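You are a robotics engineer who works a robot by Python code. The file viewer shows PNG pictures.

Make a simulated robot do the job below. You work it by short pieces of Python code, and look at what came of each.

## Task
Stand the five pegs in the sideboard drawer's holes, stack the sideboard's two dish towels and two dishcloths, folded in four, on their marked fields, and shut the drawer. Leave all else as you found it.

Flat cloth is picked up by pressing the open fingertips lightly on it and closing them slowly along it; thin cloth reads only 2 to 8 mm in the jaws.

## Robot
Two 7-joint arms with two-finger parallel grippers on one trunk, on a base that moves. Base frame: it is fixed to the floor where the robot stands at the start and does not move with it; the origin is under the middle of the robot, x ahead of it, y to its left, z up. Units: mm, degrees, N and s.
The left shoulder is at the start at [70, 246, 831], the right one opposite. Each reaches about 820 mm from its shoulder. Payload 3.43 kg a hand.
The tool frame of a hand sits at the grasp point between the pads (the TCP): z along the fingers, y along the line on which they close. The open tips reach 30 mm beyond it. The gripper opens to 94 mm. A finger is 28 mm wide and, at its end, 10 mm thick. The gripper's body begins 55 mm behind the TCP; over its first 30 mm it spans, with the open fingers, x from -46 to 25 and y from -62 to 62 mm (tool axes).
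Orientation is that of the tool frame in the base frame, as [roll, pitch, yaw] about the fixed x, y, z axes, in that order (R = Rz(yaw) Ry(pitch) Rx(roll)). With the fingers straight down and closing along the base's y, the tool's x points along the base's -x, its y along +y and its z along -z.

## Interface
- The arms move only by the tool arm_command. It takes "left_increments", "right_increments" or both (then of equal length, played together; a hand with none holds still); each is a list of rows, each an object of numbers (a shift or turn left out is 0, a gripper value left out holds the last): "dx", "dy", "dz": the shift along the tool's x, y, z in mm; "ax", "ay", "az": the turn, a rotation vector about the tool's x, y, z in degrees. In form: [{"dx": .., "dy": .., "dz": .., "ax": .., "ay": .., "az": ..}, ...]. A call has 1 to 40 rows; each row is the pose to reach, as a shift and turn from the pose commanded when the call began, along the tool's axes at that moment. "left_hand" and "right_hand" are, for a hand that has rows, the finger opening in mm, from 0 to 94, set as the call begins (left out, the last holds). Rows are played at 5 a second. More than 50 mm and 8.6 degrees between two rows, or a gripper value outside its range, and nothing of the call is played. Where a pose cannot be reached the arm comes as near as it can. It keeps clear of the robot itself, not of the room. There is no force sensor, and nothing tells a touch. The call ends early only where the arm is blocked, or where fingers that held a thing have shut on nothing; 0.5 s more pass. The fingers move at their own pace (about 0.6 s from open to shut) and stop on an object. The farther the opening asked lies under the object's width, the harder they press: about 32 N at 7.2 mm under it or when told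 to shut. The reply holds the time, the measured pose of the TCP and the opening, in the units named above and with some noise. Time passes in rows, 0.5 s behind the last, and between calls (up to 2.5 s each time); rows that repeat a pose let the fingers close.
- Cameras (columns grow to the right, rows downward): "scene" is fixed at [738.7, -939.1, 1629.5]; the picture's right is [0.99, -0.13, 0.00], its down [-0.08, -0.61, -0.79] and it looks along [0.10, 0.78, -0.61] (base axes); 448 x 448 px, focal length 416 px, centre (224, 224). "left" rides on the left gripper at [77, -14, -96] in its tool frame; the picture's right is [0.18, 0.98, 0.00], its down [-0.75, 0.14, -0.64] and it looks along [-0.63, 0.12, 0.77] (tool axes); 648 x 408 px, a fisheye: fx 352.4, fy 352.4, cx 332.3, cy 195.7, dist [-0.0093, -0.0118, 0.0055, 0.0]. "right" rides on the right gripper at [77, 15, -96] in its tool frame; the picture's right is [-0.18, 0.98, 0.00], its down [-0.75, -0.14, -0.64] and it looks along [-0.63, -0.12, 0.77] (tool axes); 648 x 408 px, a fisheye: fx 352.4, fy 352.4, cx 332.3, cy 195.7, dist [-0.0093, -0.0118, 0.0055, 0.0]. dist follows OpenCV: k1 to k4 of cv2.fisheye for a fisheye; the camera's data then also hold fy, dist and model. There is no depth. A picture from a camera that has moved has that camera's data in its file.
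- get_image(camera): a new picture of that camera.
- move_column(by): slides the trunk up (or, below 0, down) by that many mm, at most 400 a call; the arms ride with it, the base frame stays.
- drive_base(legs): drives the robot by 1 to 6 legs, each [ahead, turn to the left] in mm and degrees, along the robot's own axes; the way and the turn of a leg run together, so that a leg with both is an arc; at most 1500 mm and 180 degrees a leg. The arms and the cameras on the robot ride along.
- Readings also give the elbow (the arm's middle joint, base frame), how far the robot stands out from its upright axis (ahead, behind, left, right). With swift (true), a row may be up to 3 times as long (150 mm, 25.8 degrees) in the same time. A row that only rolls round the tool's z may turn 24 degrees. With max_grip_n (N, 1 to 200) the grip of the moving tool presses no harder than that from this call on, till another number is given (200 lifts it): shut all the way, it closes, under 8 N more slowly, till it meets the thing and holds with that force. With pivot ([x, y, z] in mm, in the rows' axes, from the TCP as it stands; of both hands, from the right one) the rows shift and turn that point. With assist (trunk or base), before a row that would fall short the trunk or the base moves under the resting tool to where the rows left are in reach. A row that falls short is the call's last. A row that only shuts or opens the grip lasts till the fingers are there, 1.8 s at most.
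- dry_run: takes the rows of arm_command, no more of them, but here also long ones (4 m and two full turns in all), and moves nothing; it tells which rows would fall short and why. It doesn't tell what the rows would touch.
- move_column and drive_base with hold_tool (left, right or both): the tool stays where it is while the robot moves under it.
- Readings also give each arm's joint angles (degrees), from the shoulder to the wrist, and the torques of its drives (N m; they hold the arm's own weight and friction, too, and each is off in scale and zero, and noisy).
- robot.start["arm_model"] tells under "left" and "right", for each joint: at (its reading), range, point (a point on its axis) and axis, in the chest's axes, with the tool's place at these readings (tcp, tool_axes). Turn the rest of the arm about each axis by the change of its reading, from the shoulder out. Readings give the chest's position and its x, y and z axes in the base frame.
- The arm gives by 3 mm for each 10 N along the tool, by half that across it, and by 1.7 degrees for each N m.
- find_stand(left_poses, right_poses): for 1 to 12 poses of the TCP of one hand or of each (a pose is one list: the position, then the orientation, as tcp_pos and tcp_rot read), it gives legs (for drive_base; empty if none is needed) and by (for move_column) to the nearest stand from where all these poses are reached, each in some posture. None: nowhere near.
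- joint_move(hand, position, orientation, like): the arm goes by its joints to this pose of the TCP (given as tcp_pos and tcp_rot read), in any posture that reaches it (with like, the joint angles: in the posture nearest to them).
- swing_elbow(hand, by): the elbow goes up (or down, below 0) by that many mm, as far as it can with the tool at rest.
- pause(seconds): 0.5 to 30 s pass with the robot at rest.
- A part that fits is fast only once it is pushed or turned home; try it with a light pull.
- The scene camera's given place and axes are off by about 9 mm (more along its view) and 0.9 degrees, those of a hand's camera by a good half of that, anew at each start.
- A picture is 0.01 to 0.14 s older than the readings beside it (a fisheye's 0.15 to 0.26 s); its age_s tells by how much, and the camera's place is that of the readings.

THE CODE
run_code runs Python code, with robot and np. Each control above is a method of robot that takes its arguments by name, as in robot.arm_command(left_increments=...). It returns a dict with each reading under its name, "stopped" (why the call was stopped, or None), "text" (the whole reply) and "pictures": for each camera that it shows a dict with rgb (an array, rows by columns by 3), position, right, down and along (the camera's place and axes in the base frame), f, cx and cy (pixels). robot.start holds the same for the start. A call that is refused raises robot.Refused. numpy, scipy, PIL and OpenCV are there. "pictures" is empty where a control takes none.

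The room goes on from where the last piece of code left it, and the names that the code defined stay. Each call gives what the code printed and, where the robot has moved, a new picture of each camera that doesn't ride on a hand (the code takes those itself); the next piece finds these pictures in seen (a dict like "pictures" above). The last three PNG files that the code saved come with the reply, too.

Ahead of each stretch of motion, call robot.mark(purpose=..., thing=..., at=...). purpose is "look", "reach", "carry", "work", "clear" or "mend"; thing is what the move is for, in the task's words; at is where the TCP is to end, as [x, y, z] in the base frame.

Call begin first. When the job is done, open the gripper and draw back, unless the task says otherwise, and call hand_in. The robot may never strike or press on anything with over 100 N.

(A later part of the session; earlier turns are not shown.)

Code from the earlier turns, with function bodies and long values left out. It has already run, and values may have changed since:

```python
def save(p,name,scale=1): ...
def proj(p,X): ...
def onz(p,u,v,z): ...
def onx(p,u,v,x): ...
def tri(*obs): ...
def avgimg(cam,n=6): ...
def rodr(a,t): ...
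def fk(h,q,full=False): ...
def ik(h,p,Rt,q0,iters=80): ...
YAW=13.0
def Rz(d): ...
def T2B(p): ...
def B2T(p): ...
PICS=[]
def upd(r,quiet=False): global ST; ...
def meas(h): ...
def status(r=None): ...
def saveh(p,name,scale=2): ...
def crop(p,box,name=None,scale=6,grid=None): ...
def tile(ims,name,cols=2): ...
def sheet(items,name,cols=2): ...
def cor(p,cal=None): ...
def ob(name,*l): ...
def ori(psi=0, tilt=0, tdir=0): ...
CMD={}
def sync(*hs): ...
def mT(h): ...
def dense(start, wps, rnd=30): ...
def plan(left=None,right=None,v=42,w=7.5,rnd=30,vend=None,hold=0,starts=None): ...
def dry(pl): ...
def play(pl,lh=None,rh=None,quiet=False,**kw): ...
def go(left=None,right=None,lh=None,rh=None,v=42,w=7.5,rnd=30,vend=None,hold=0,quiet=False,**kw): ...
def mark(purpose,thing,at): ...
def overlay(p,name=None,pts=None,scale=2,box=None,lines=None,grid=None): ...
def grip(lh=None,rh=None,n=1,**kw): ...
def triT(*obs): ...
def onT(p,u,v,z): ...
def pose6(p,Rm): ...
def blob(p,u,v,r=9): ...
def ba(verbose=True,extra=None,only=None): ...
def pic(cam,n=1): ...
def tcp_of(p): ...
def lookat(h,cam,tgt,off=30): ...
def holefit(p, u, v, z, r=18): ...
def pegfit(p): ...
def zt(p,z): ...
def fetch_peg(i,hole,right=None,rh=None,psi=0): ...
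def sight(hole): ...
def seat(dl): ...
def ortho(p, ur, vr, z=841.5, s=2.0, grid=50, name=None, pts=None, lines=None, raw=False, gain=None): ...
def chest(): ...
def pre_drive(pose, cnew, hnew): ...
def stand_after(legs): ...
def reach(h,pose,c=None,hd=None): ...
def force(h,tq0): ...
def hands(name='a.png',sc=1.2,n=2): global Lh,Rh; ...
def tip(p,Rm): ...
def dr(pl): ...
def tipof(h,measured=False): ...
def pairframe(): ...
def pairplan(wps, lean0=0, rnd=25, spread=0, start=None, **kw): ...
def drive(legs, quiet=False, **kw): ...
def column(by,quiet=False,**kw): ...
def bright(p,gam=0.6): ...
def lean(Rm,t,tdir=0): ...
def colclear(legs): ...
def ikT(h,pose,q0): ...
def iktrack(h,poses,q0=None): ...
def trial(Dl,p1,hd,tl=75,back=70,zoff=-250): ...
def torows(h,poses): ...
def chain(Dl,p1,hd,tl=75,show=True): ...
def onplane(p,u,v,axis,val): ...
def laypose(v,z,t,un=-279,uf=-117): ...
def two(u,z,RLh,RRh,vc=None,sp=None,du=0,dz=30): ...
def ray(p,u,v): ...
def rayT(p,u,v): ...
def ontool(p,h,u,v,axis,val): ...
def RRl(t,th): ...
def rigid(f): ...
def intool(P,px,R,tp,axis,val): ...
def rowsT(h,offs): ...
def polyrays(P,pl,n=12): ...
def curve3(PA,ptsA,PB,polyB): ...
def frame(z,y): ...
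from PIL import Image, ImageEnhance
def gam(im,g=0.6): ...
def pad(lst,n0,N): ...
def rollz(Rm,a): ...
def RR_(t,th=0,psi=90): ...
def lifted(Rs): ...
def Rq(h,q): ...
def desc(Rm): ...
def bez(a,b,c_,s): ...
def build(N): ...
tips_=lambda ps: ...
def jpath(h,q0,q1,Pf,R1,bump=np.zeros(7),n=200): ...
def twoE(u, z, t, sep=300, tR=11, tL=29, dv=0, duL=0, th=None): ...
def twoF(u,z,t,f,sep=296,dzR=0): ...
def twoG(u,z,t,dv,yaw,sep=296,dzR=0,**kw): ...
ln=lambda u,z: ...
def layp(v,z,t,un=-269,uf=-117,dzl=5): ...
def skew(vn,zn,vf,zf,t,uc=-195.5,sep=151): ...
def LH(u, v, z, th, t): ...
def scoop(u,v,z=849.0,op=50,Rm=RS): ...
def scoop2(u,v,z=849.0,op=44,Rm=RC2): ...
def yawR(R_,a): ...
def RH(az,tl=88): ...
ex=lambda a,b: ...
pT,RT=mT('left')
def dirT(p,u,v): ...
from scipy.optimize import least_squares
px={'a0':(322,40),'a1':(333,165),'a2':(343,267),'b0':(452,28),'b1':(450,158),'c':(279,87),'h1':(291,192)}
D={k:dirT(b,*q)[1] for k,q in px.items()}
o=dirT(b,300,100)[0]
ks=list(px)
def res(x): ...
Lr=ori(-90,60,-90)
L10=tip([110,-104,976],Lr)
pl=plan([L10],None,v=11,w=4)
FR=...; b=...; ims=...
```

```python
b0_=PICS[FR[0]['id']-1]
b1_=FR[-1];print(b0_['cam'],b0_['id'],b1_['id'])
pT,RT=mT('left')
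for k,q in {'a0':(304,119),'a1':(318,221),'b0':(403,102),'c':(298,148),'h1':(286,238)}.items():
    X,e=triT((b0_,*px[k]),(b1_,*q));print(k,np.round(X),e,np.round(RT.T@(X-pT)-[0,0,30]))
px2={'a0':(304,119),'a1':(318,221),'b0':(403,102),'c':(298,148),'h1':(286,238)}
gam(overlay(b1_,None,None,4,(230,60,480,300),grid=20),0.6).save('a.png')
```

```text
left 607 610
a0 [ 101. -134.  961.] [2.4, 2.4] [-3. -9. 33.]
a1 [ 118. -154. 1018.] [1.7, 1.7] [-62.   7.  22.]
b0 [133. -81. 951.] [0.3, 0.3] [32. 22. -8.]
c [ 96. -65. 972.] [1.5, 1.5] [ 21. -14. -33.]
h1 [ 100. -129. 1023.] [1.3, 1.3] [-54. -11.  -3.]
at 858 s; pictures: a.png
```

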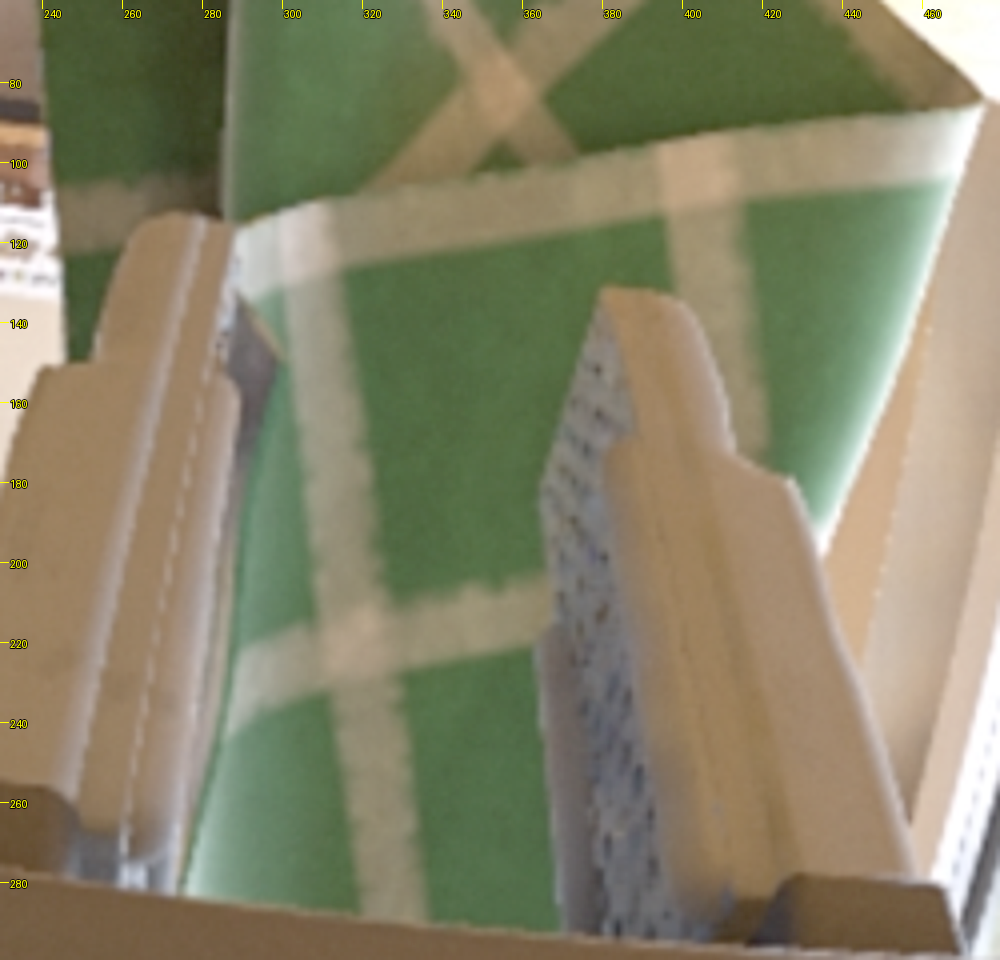

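```python
import inspect
status()
```

```text
left T [110.4 -78.1 989.6] z [0.0, -0.87, -0.5] y [1.0, 0.0, 0.0] gap 35.6 q [65, 49, 93, 98, -39, -46, -60]
right T [ 125.  -164.4 1303.3] z [0.2, -0.28, -0.94] y [0.98, 0.03, 0.2] gap 5.7 q [131, 10, 76, 76, 65, 130, -77]
t 854.3 chest T [-381.  -122.6 1254. ] hd -0.35
at 858 s; pictures: none, as the robot has not moved
```

```python
pl_=pic('left',2);pr_=pic('right',2);ps_=pic('scene',2)
Image.fromarray(pl_['rgb']).resize((1296,816),Image.BICUBIC).save('l.png')
Image.fromarray(pr_['rgb']).resize((1296,816),Image.BICUBIC).save('r.png')
Image.fromarray(ps_['rgb']).resize((1344,1344),Image.BICUBIC).save('s.png')
print(tipof('left'),tipof('right'))
```

```text
[ 110. -104.  976.] [ 130. -172. 1275.]
at 860 s; pictures: l.png, r.png, s.png
```

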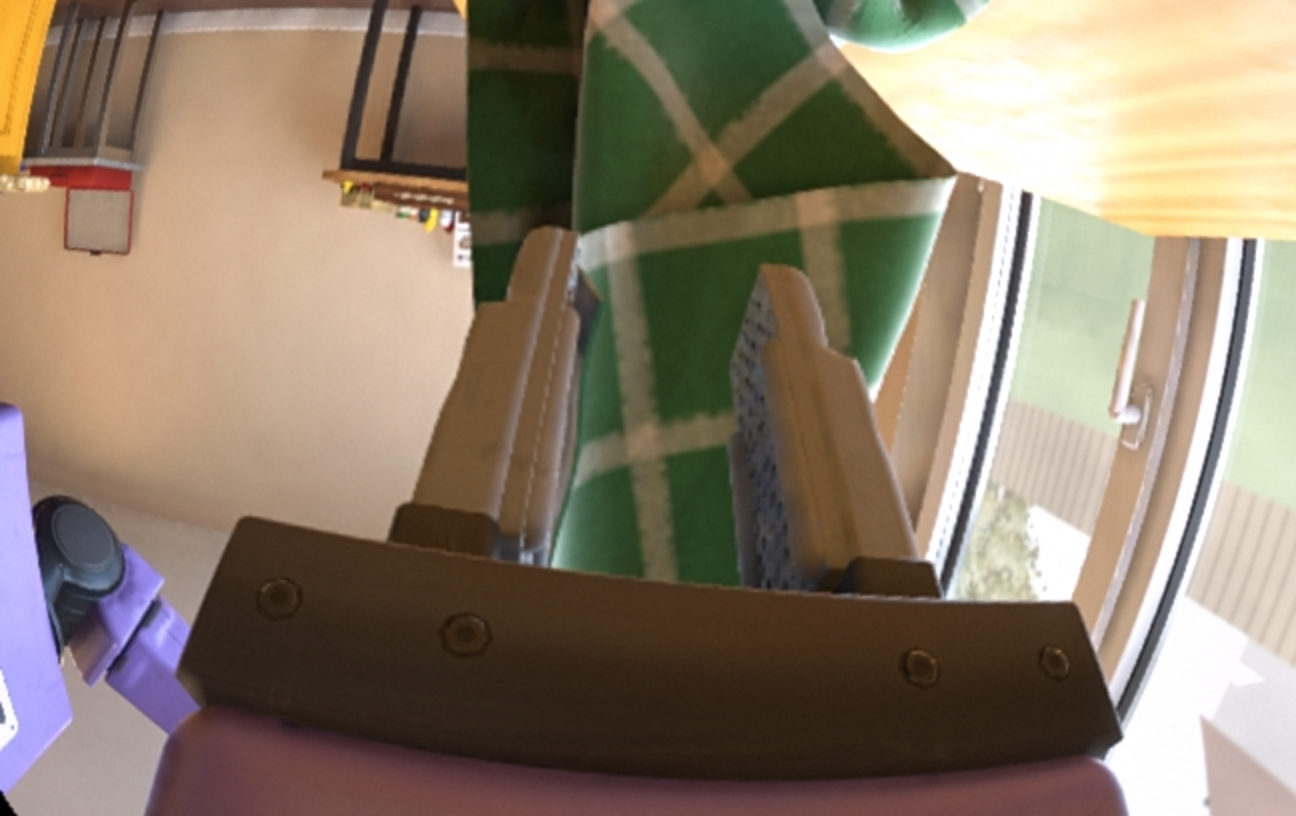

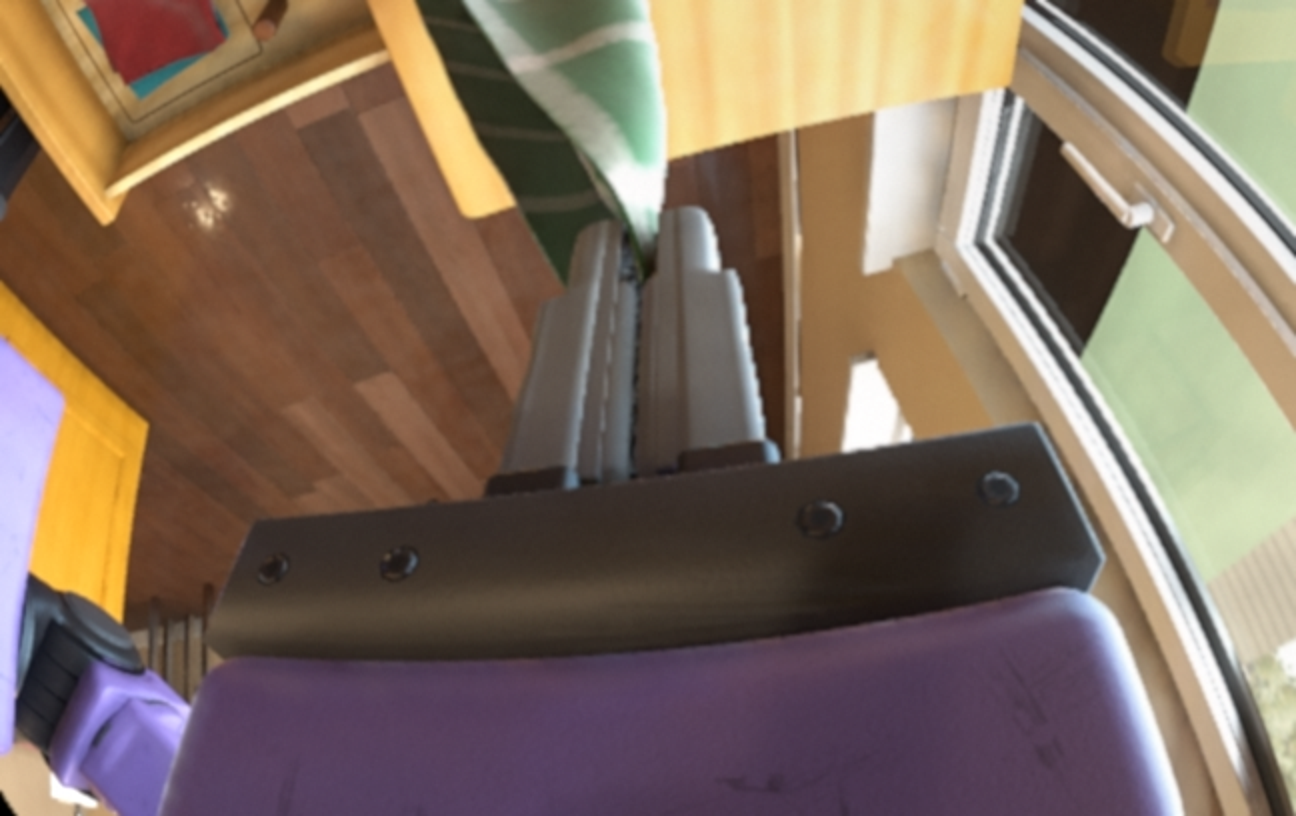

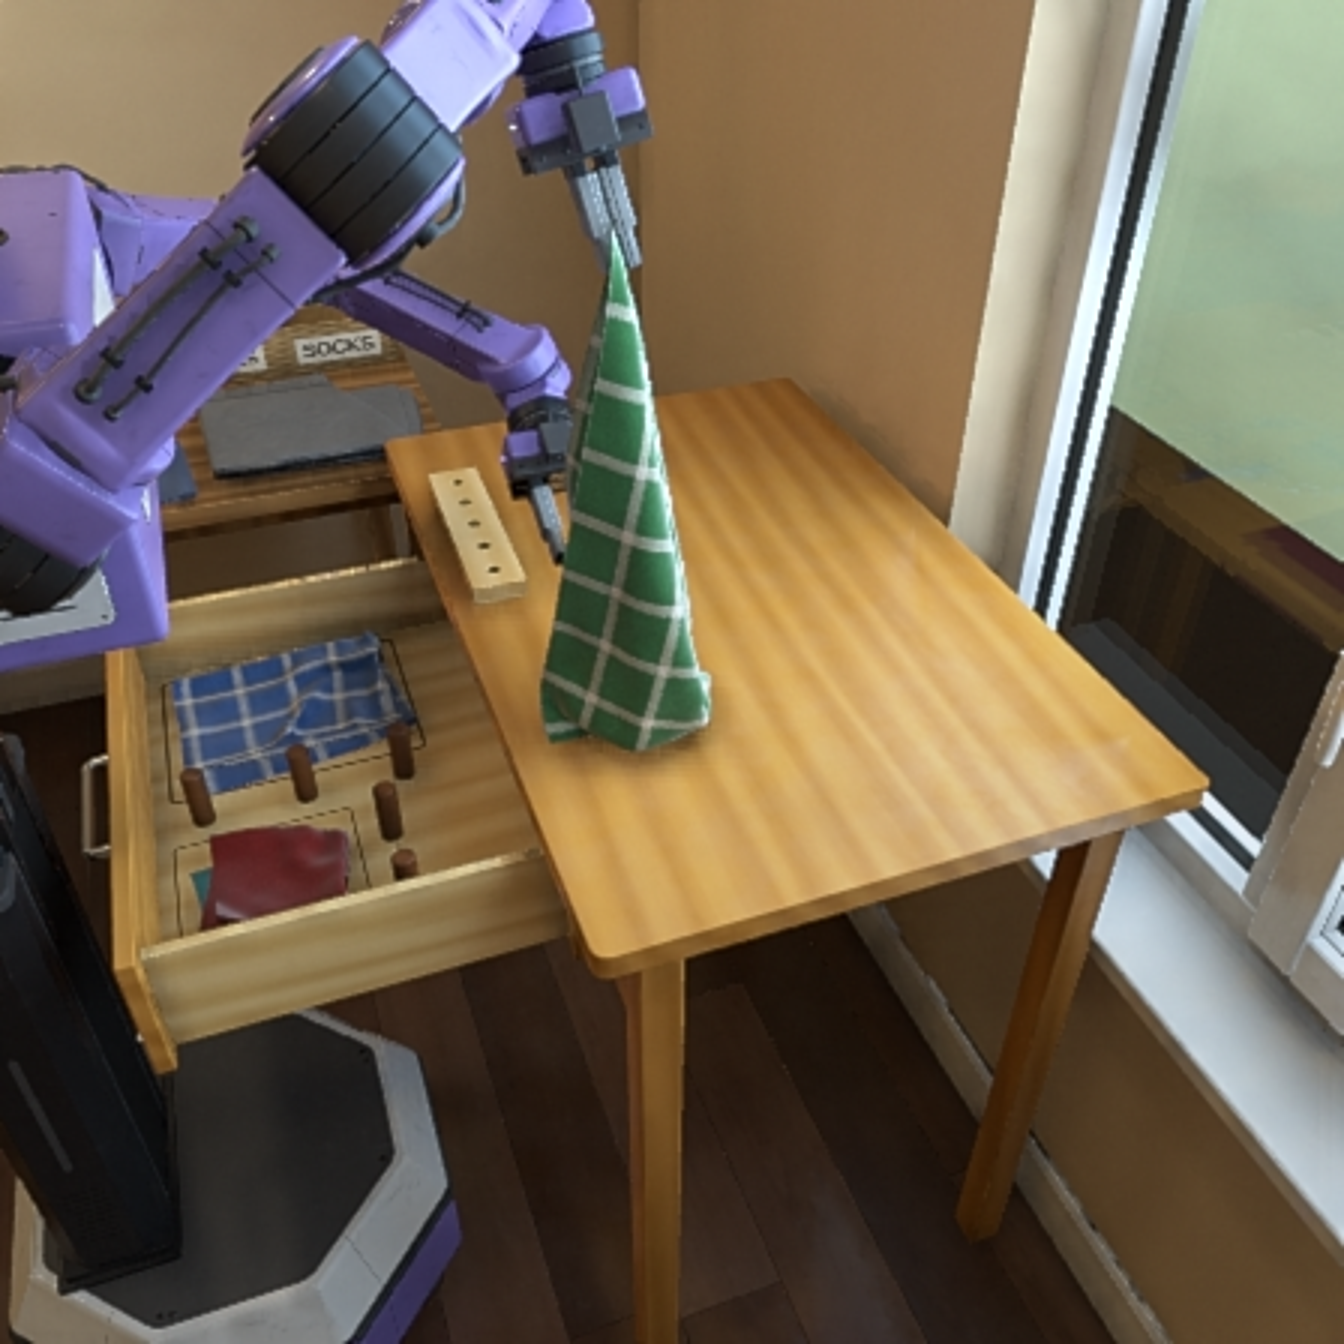

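```python
mark('mend','green dish towel corner',tip((100,-104,976),ori(-90,60,-90))[0])
go(left=[tip((100,-104,976),ori(-90,60,-90))],v=12,hold=3)
pl2=pic('left',2);ps2=pic('scene',2)
Image.fromarray(pl2['rgb']).resize((1296,816),Image.BICUBIC).save('l.png')
im=gam(crop(pl2,(220,60,500,320),None,5,20),0.7) if False else crop(pl2,(220,60,500,320),'l2.png',5,20)
crop(ps2,(150,110,260,260),'s.png',8,10)
```

```text
left T [100.7 -78.  989.4] z [0.0, -0.87, -0.5] y [1.0, 0.0, 0.0] gap 35.6 q [65, 50, 93, 101, -40, -45, -60]
right T [ 125.1 -164.5 1303.2] z [0.2, -0.28, -0.94] y [0.98, 0.03, 0.2] gap 5.7 q [131, 10, 76, 76, 65, 130, -77]
t 861.7 chest T [-380.9 -122.7 1254. ] hd -0.35
rows 6 err {'left': array([ 0.7,  0.1, -1.6])} {'left': np.float64(0.19)}
at 862 s; pictures: scene, l.png, l2.png, s.png
```

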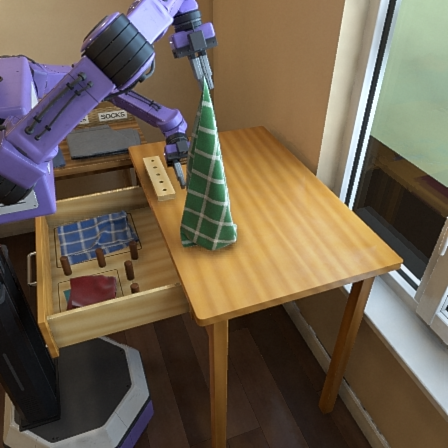

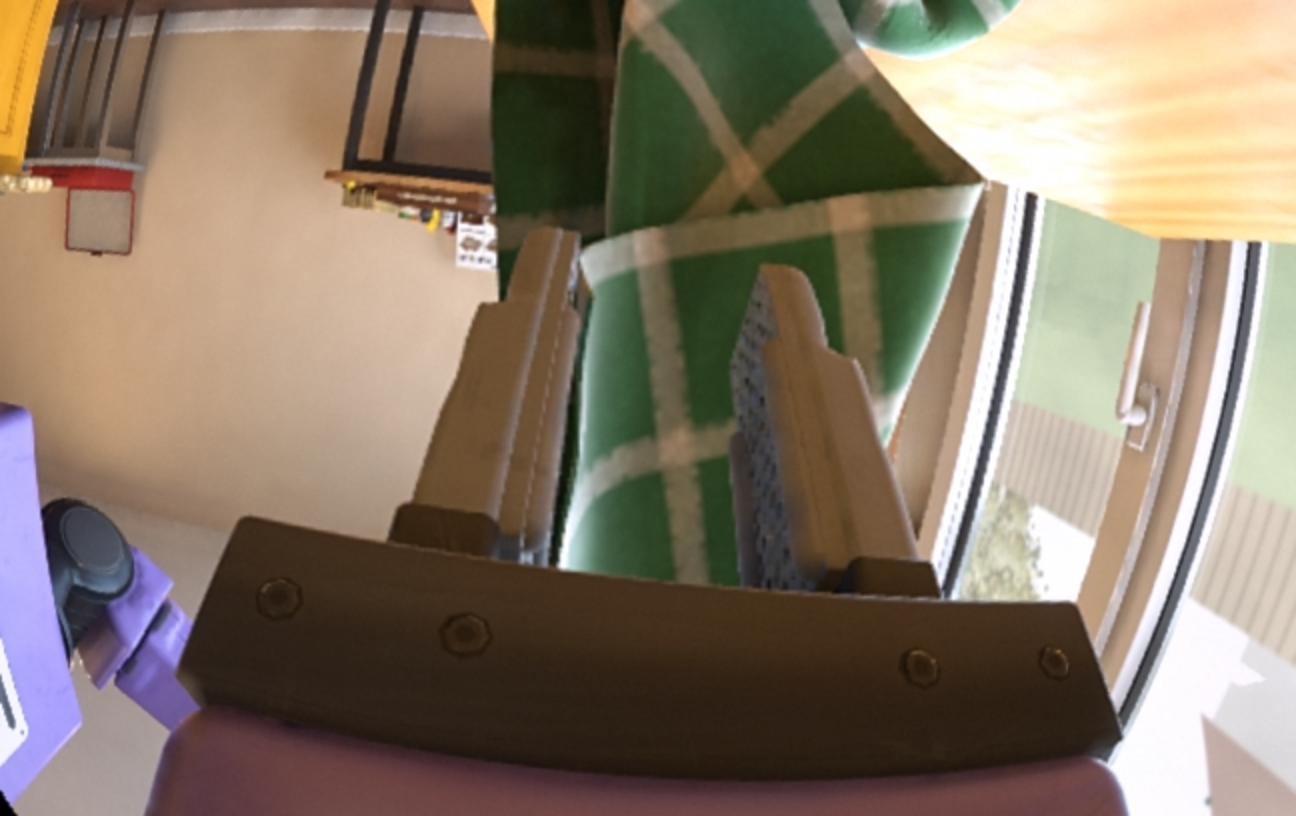

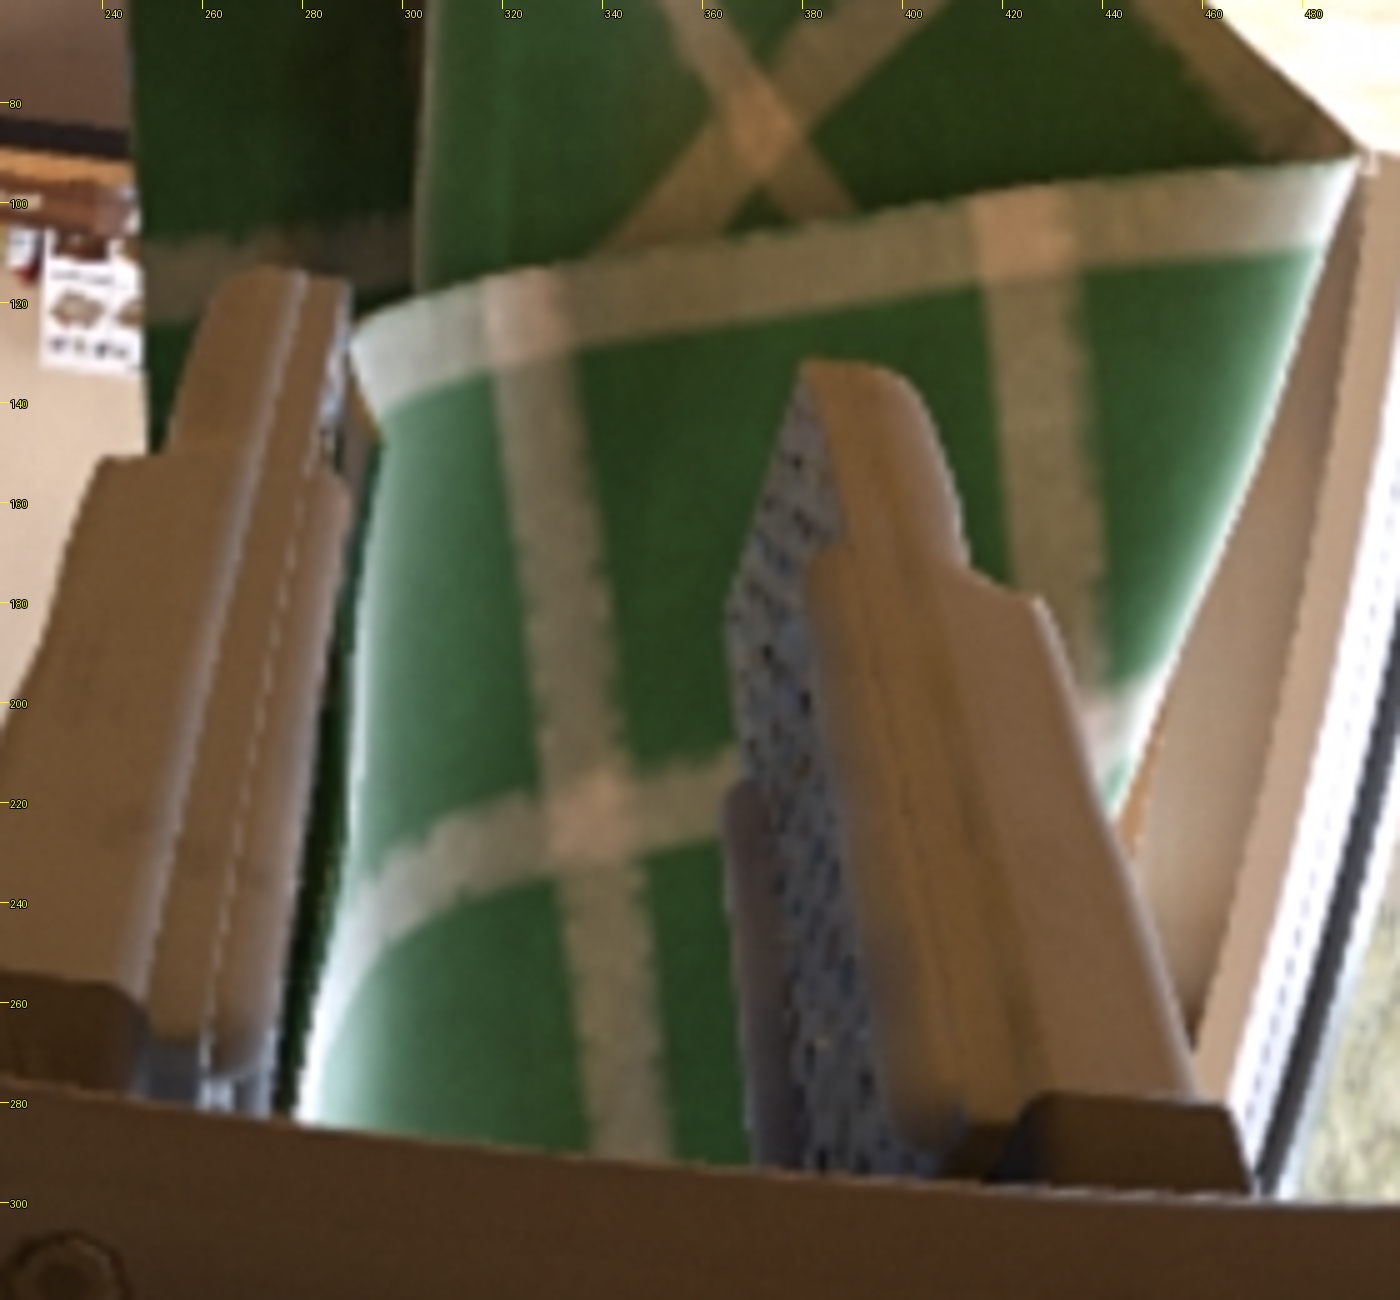

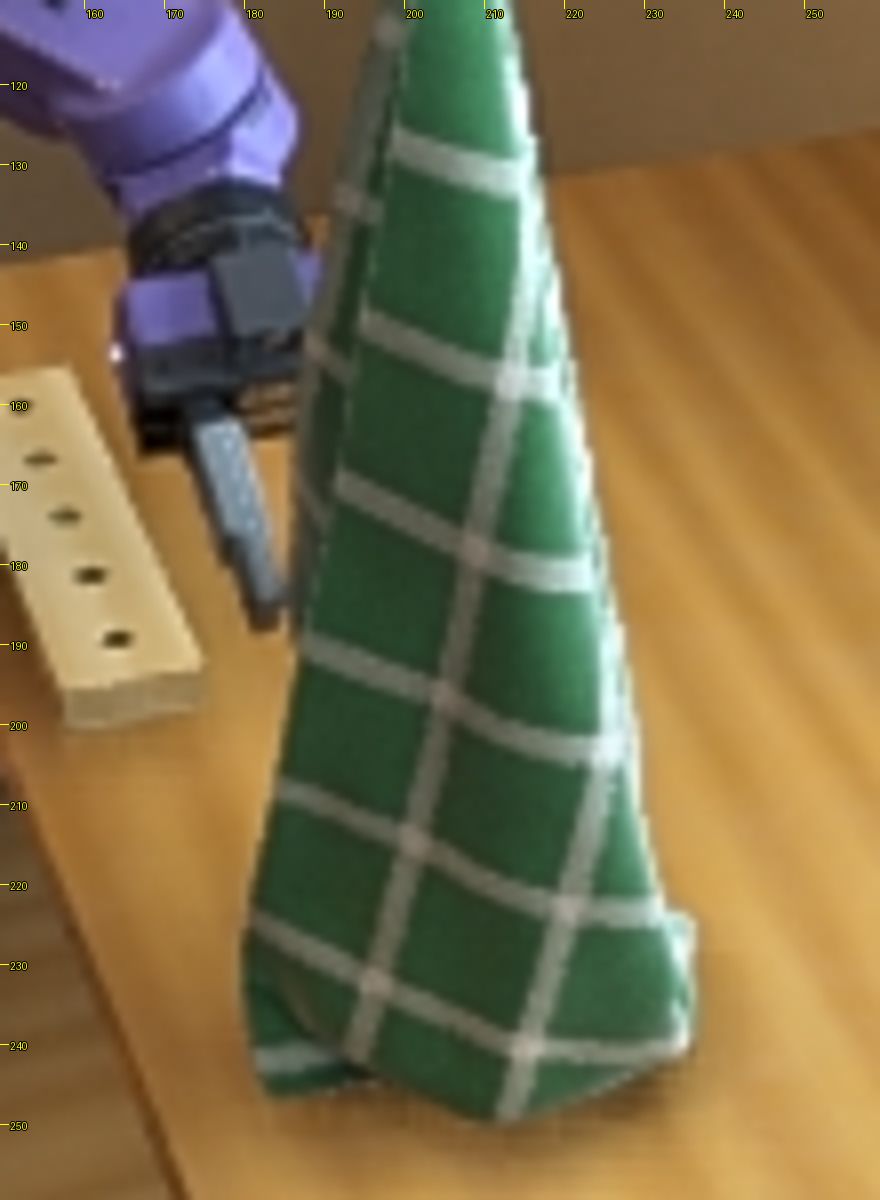

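```python
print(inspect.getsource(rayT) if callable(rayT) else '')
Rl=ori(-90,60,-90);tl=tipof('left',True)
tool=lambda X:(Rl.T@(np.array(X)-tl)).round(0)
o,d=rayT(pl2,295,147)
for s in range(60,200,10):
    X=o+s*d;print(s,X.round(0),tool(X),'to a0',np.linalg.norm(X-[101,-134,961]).round(0))
crop(pl_,(220,60,500,320),'l1.png',5,20)
crop(ps2,(165,150,205,205),'s.png',20,5)
```

```text
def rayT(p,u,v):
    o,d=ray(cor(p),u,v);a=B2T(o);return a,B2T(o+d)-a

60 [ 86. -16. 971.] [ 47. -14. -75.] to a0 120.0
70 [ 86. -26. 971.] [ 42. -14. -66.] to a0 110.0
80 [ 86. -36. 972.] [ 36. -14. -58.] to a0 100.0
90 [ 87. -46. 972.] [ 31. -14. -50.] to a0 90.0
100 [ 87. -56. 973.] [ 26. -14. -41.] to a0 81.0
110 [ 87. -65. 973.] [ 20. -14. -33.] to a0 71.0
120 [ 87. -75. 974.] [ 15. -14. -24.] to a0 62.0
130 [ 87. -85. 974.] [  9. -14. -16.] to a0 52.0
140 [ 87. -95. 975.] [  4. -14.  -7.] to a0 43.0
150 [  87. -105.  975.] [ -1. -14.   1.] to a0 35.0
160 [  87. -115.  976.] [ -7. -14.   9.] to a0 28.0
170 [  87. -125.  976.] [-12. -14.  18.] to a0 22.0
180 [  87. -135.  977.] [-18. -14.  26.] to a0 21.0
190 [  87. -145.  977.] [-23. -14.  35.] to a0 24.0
at 862 s; pictures: l1.png, s.png
```

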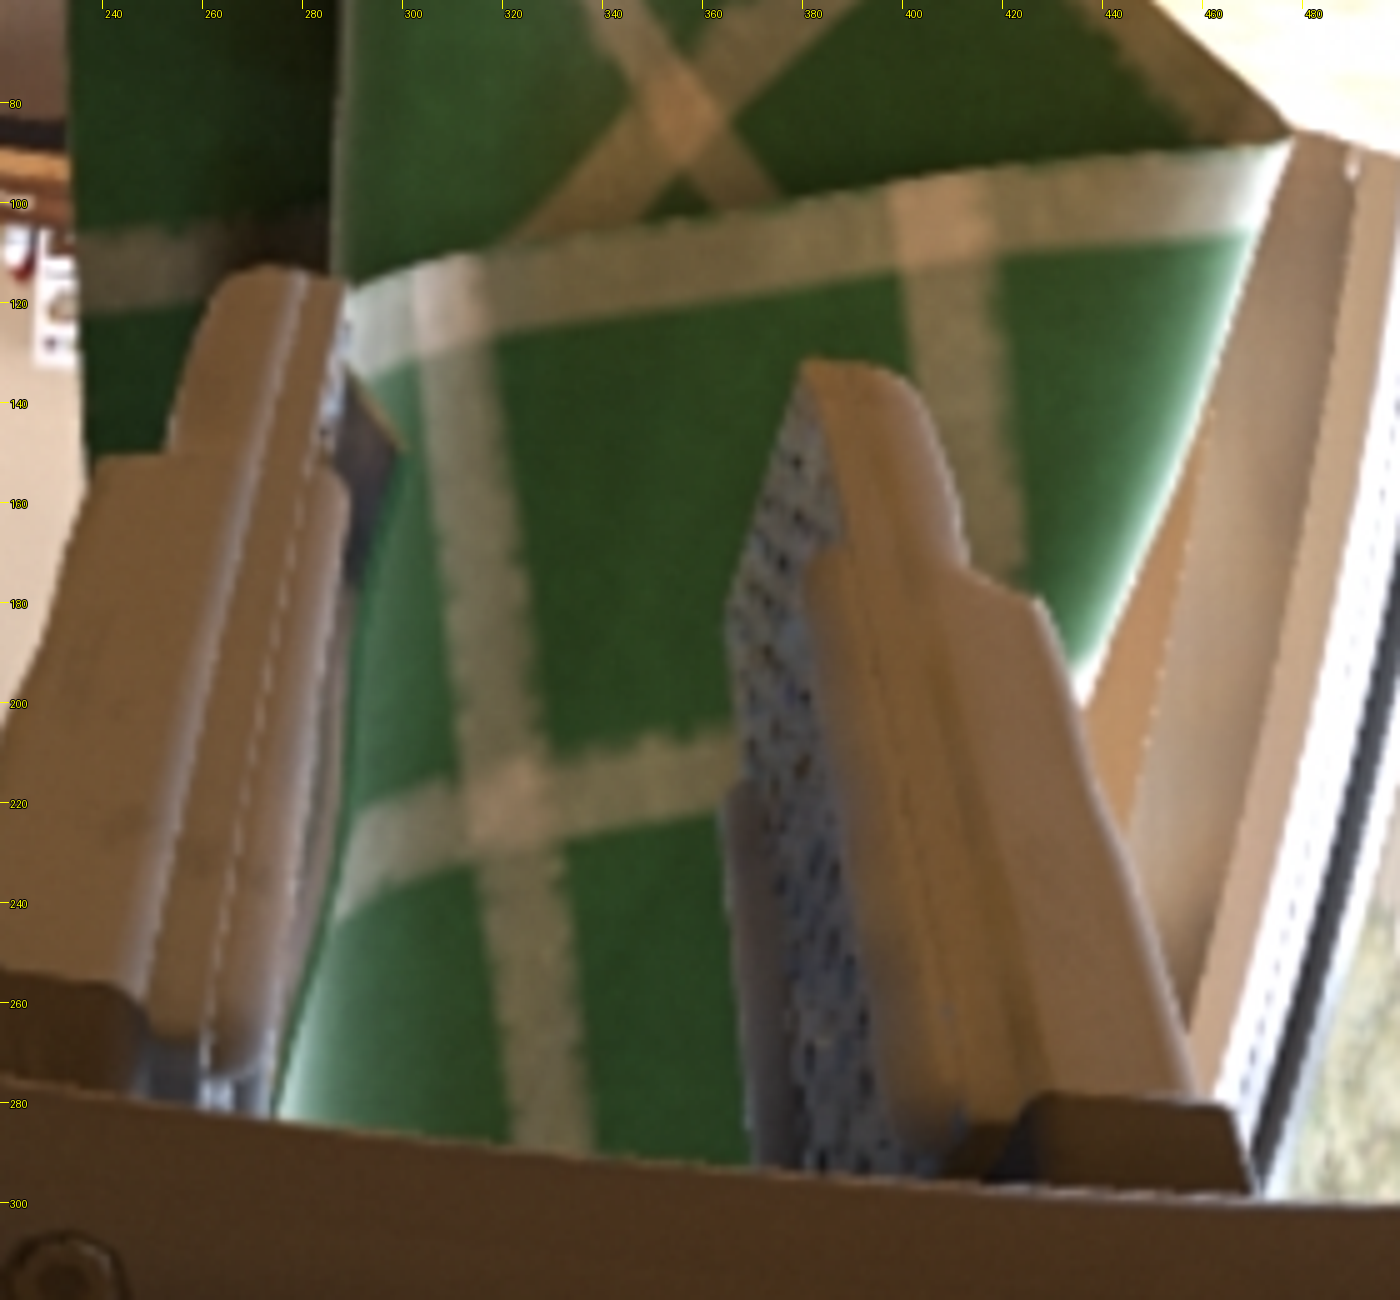

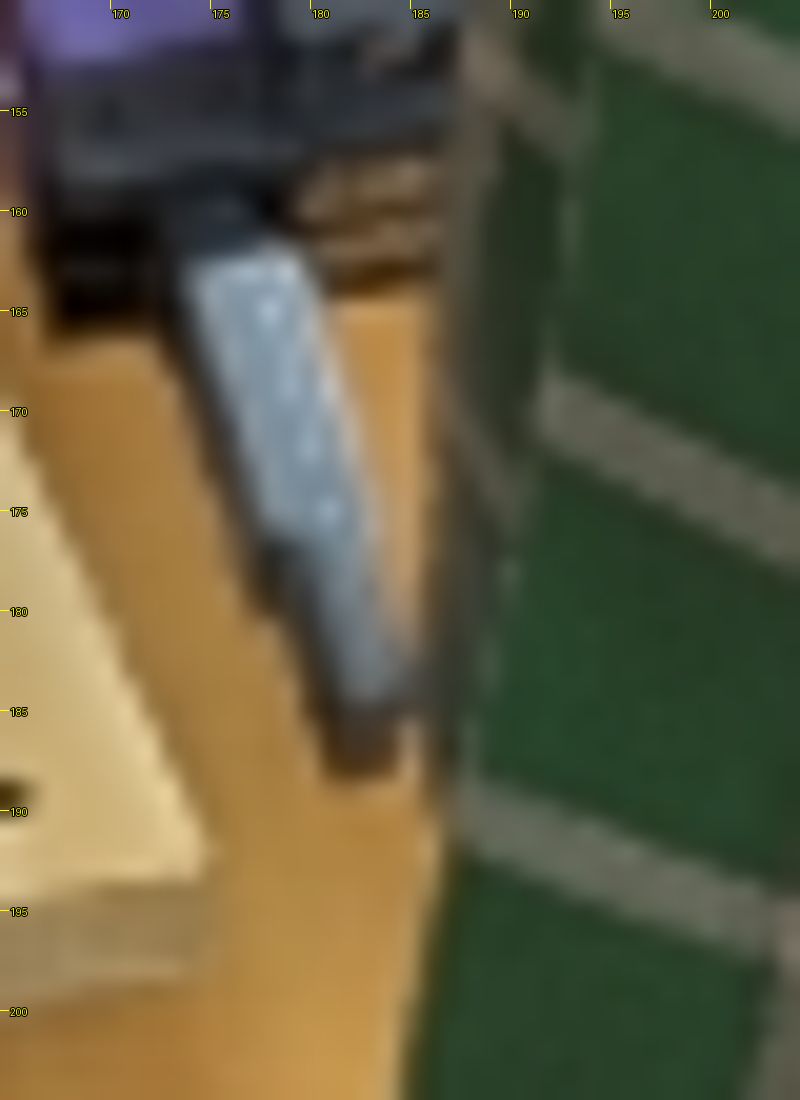

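```python
R2=ori(-90,65,-90)
tp=np.array([100,-104,976.])+Rl@np.array([-7,-2,6])
print(tp)
mark('mend','green dish towel corner',tip(tp,R2)[0])
go(left=[tip(tp,R2)],v=8,w=2.5,hold=1)
pl3=pic('left',2)
crop(pl3,(220,60,500,320),'l1.png',5,20)
```

```text
[  98.  -112.7  979.1]
left T [ 98.7 -85.1 990.1] z [0.0, -0.91, -0.42] y [1.0, 0.0, 0.0] gap 35.6 q [61, 50, 96, 100, -35, -44, -67]
right T [ 125.  -164.3 1303.3] z [0.2, -0.28, -0.94] y [0.98, 0.03, 0.2] gap 5.7 q [131, 10, 76, 76, 65, 130, -77]
t 862.9 chest T [-381.  -122.6 1254. ] hd -0.35
rows 5 err {'left': array([ 0.7,  0.4, -1.6])} {'left': np.float64(0.23)}
at 863 s; pictures: scene, l1.png
```

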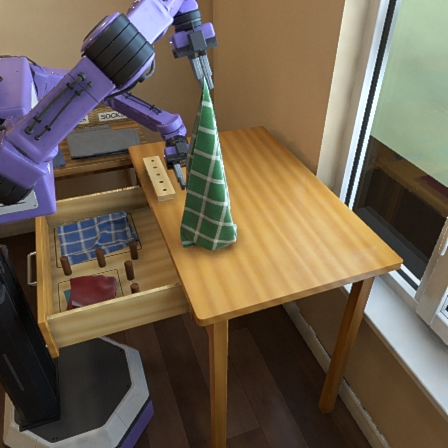

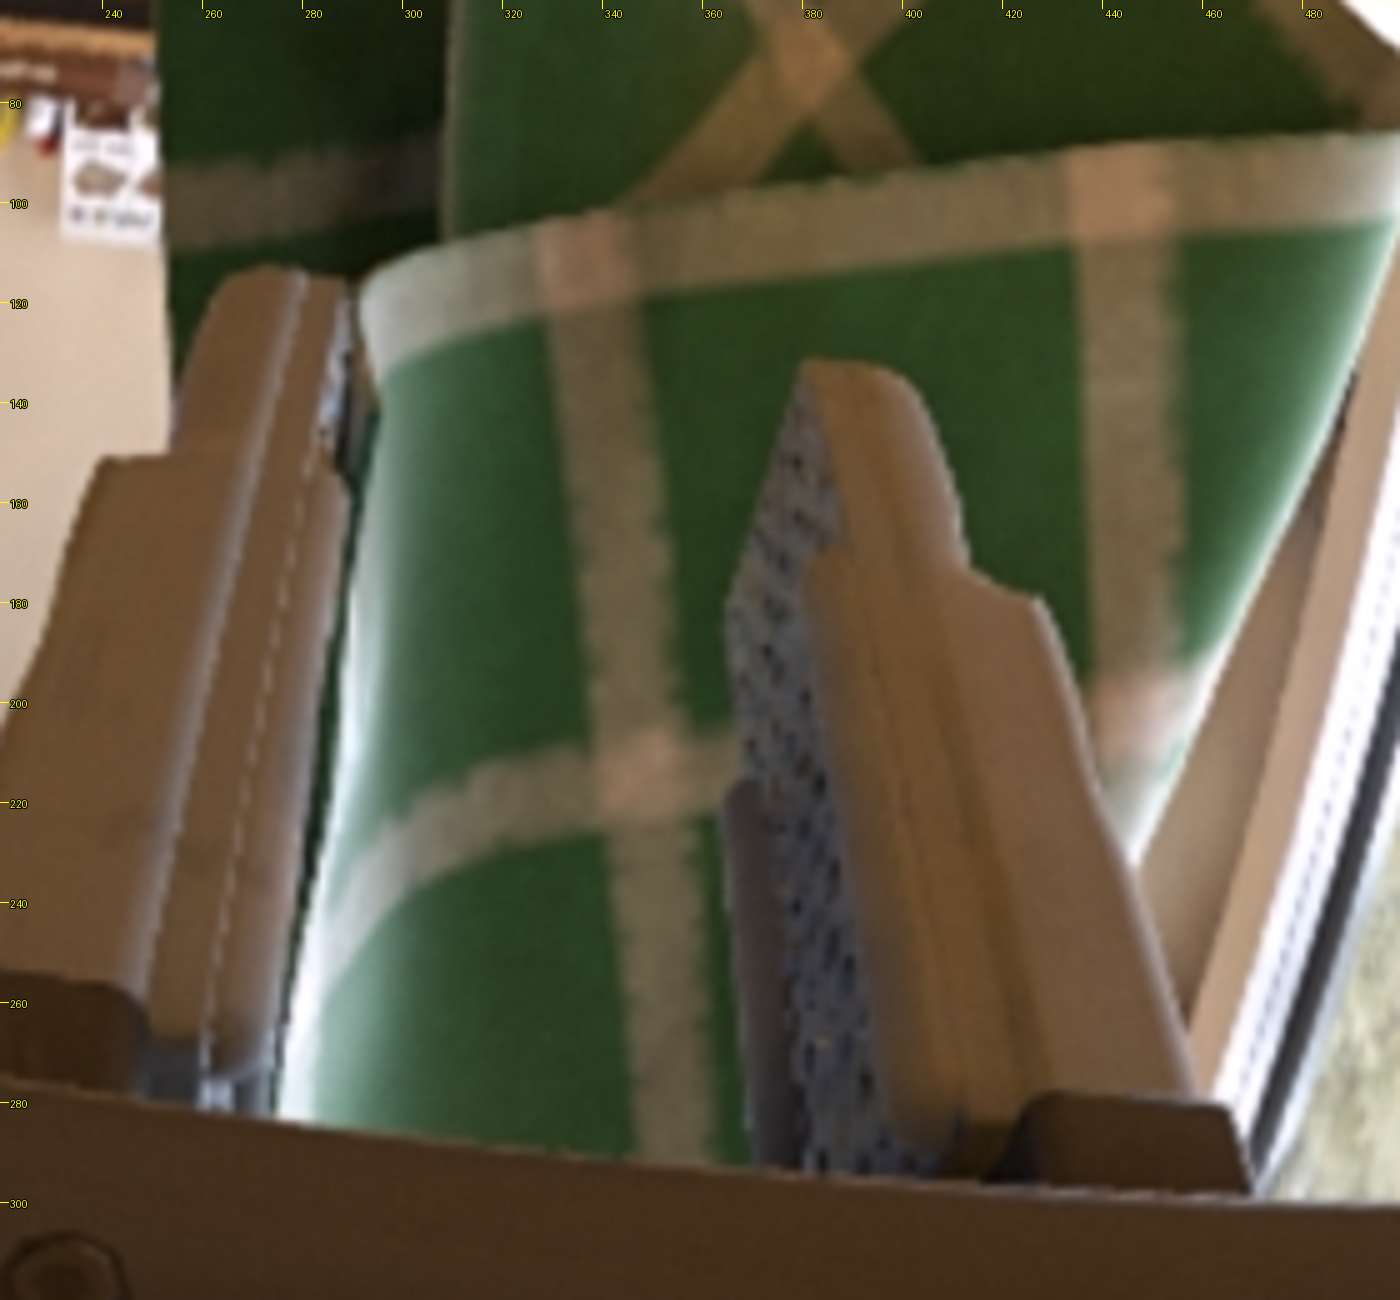

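```python
Rl=R2;tl=tipof('left',True)
for nm,a,b in [('A',(295,147),(295.5,141)),('a0',(325,121),(337,111)),('a1',(338,222),(349,214)),('b0',(424,105),(443,98))]:
    X,e=triT((pl2,*a),(pl3,*b));X3,e3=triT((pl_,*{'A':(300,148),'a0':(310,120),'a1':(321,220),'b0':(408,104)}[nm]),(pl2,*a),(pl3,*b))
    print(nm,X.round(0),e,tool(X),'| 3:',X3.round(0),e3,tool(X3))
o2,d2=rayT(pl2,295,147);o3,d3=rayT(pl3,295.5,141)
print(o2,d2,o3,d3)
s=np.linalg.solve(np.c_[d2[1:],-d3[1:]],(o3-o2)[1:]);print(s,tool(o3+s[1]*d3))
for s in range(100,150,10):print(s,tool(o3+s*d3))
```

```text
A [  85. -110.  975.] [1.2, 1.2] [  3. -13.  -2.] | 3: [ 90. -72. 973.] [8.6, 3.2, 5.8] [ 21.  -9. -35.]
a0 [ 100. -126.  961.] [0.9, 0.9] [ 9.  1. 19.] | 3: [ 102. -146.  961.] [0.6, 1.4, 0.9] [ 1.  3. 37.]
a1 [ 116. -139. 1013.] [1.0, 1.0] [-43.  18.   9.] | 3: [ 116. -138. 1013.] [0.4, 0.8, 1.2] [-43.  17.   9.]
b0 [138. -99. 948.] [0.9, 0.9] [33. 39.  1.] | 3: [ 145. -116.  946.] [1.0, 1.4, 1.1] [27. 46. 17.]
[ 86.2  44.4 968.1] [ 0. -1.  0.] [ 84.1  34.9 958.1] [ 0.  -1.   0.1]
[155.3 146.6] [  2. -15.  -1.]
100 [ 27. -15. -40.]
110 [ 22. -15. -32.]
120 [ 16. -15. -23.]
130 [ 11. -15. -15.]
140 [  6. -15.  -6.]
at 863 s; pictures: none, as the robot has not moved
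```

```python
grip(lh=0,n=4,max_grip_n=200)
pl4=pic('left',2)
crop(pl4,(220,60,500,320),'l1.png',5,20)
```

```text
left T [ 99.1 -84.9 990.1] z [0.0, -0.91, -0.42] y [1.0, 0.0, 0.0] gap 1.8 q [61, 50, 96, 100, -35, -44, -67]
right T [ 125.2 -164.4 1303.1] z [0.2, -0.28, -0.94] y [0.98, 0.03, 0.2] gap 5.7 q [131, 10, 76, 76, 65, 130, -77]
t 866.5 chest T [-380.7 -122.6 1254. ] hd -0.35
rows 4 err {'left': array([ 1.1,  0.6, -1.6])} {'left': np.float64(0.25)}
at 867 s; pictures: scene, l1.png
```

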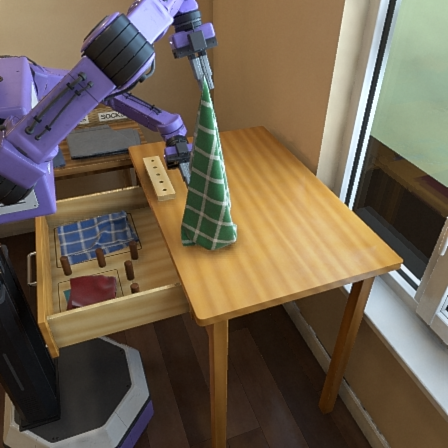

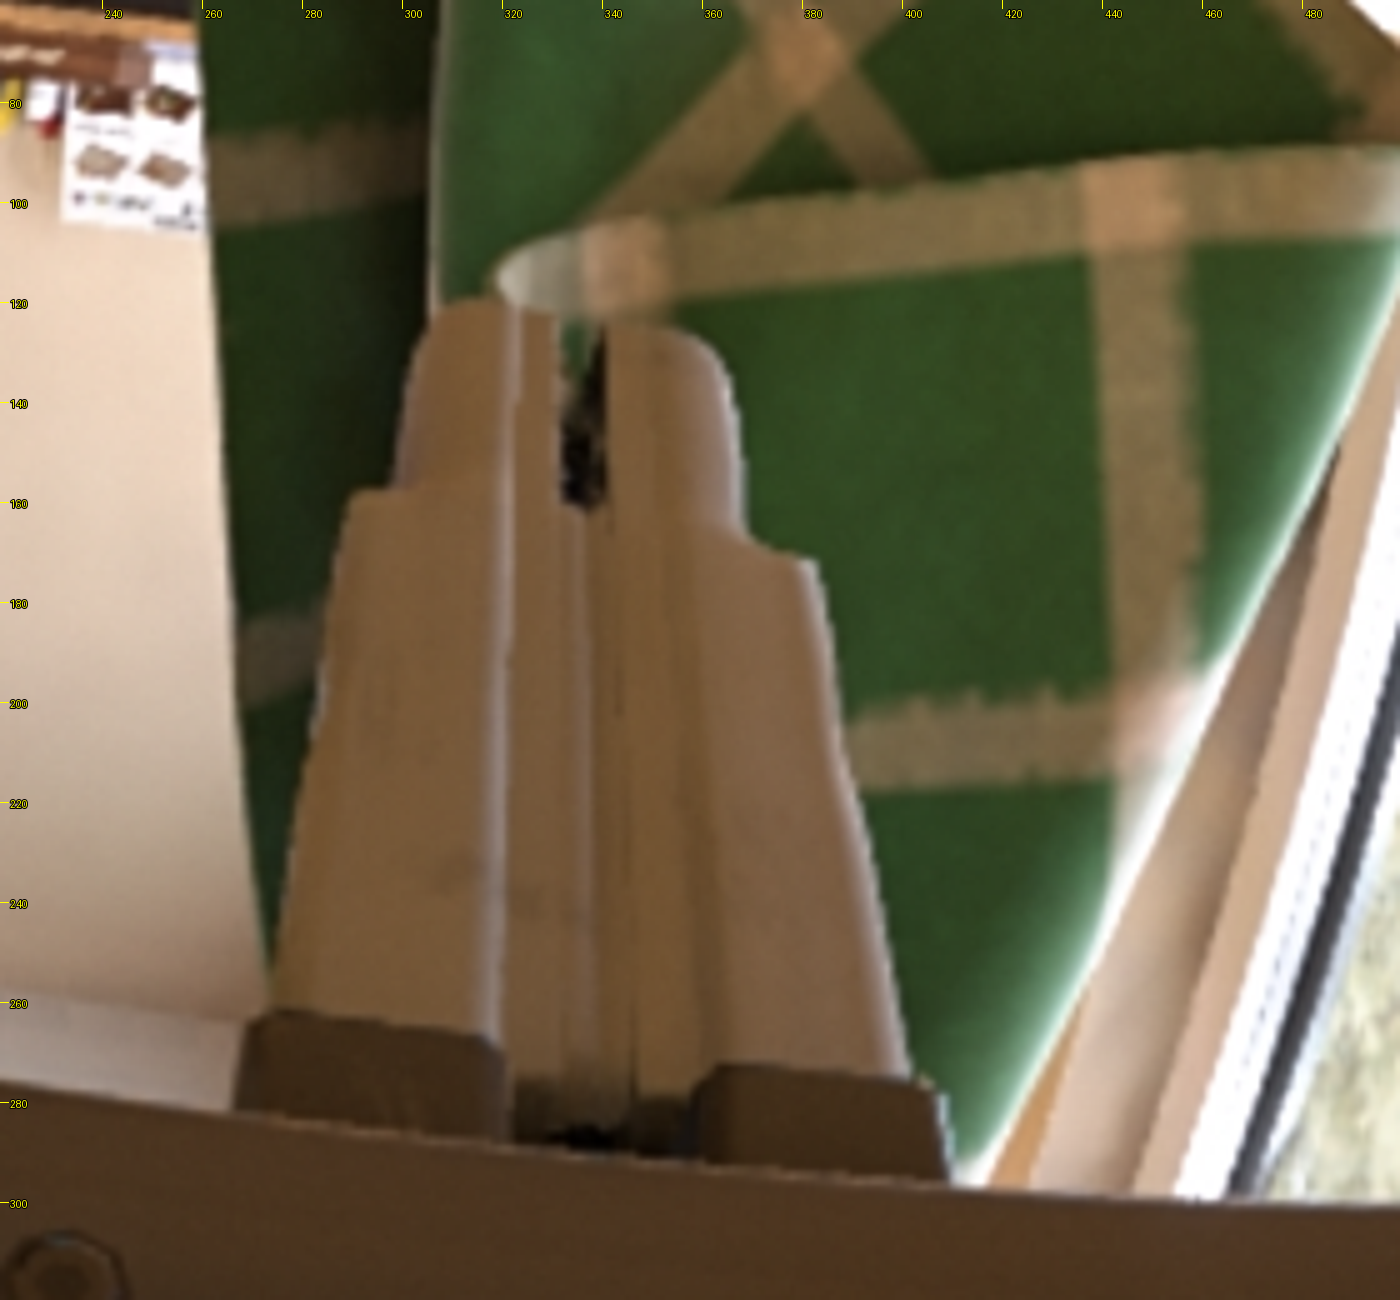

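```python
tp2=tp+R2@np.array([-12,-3,15])
print(tp2)
mark('mend','green dish towel corner',tip(tp2,R2)[0])
p_=plan(left=[tip(tp2,R2)],v=8,hold=1)
p_['left']=[CMD['left']]*2+p_['left']
play(p_,lh=32)
pl5=pic('left',2)
crop(pl5,(220,40,500,300),'l1.png',5,20)
```

```text
[  95.  -131.4  983.6]
left T [  95.9 -104.2  994.9] z [0.0, -0.91, -0.42] y [1.0, 0.0, 0.0] gap 31.9 q [61, 48, 96, 101, -38, -42, -64]
right T [ 125.3 -164.6 1303.3] z [0.2, -0.28, -0.94] y [0.98, 0.03, 0.2] gap 5.7 q [131, 10, 76, 76, 65, 130, -77]
t 868.5 chest T [-380.8 -122.9 1253.6] hd -0.35
rows 8 err {'left': array([ 0.9, -0.1, -1.4])} {'left': np.float64(0.23)}
at 869 s; pictures: scene, l1.png
```

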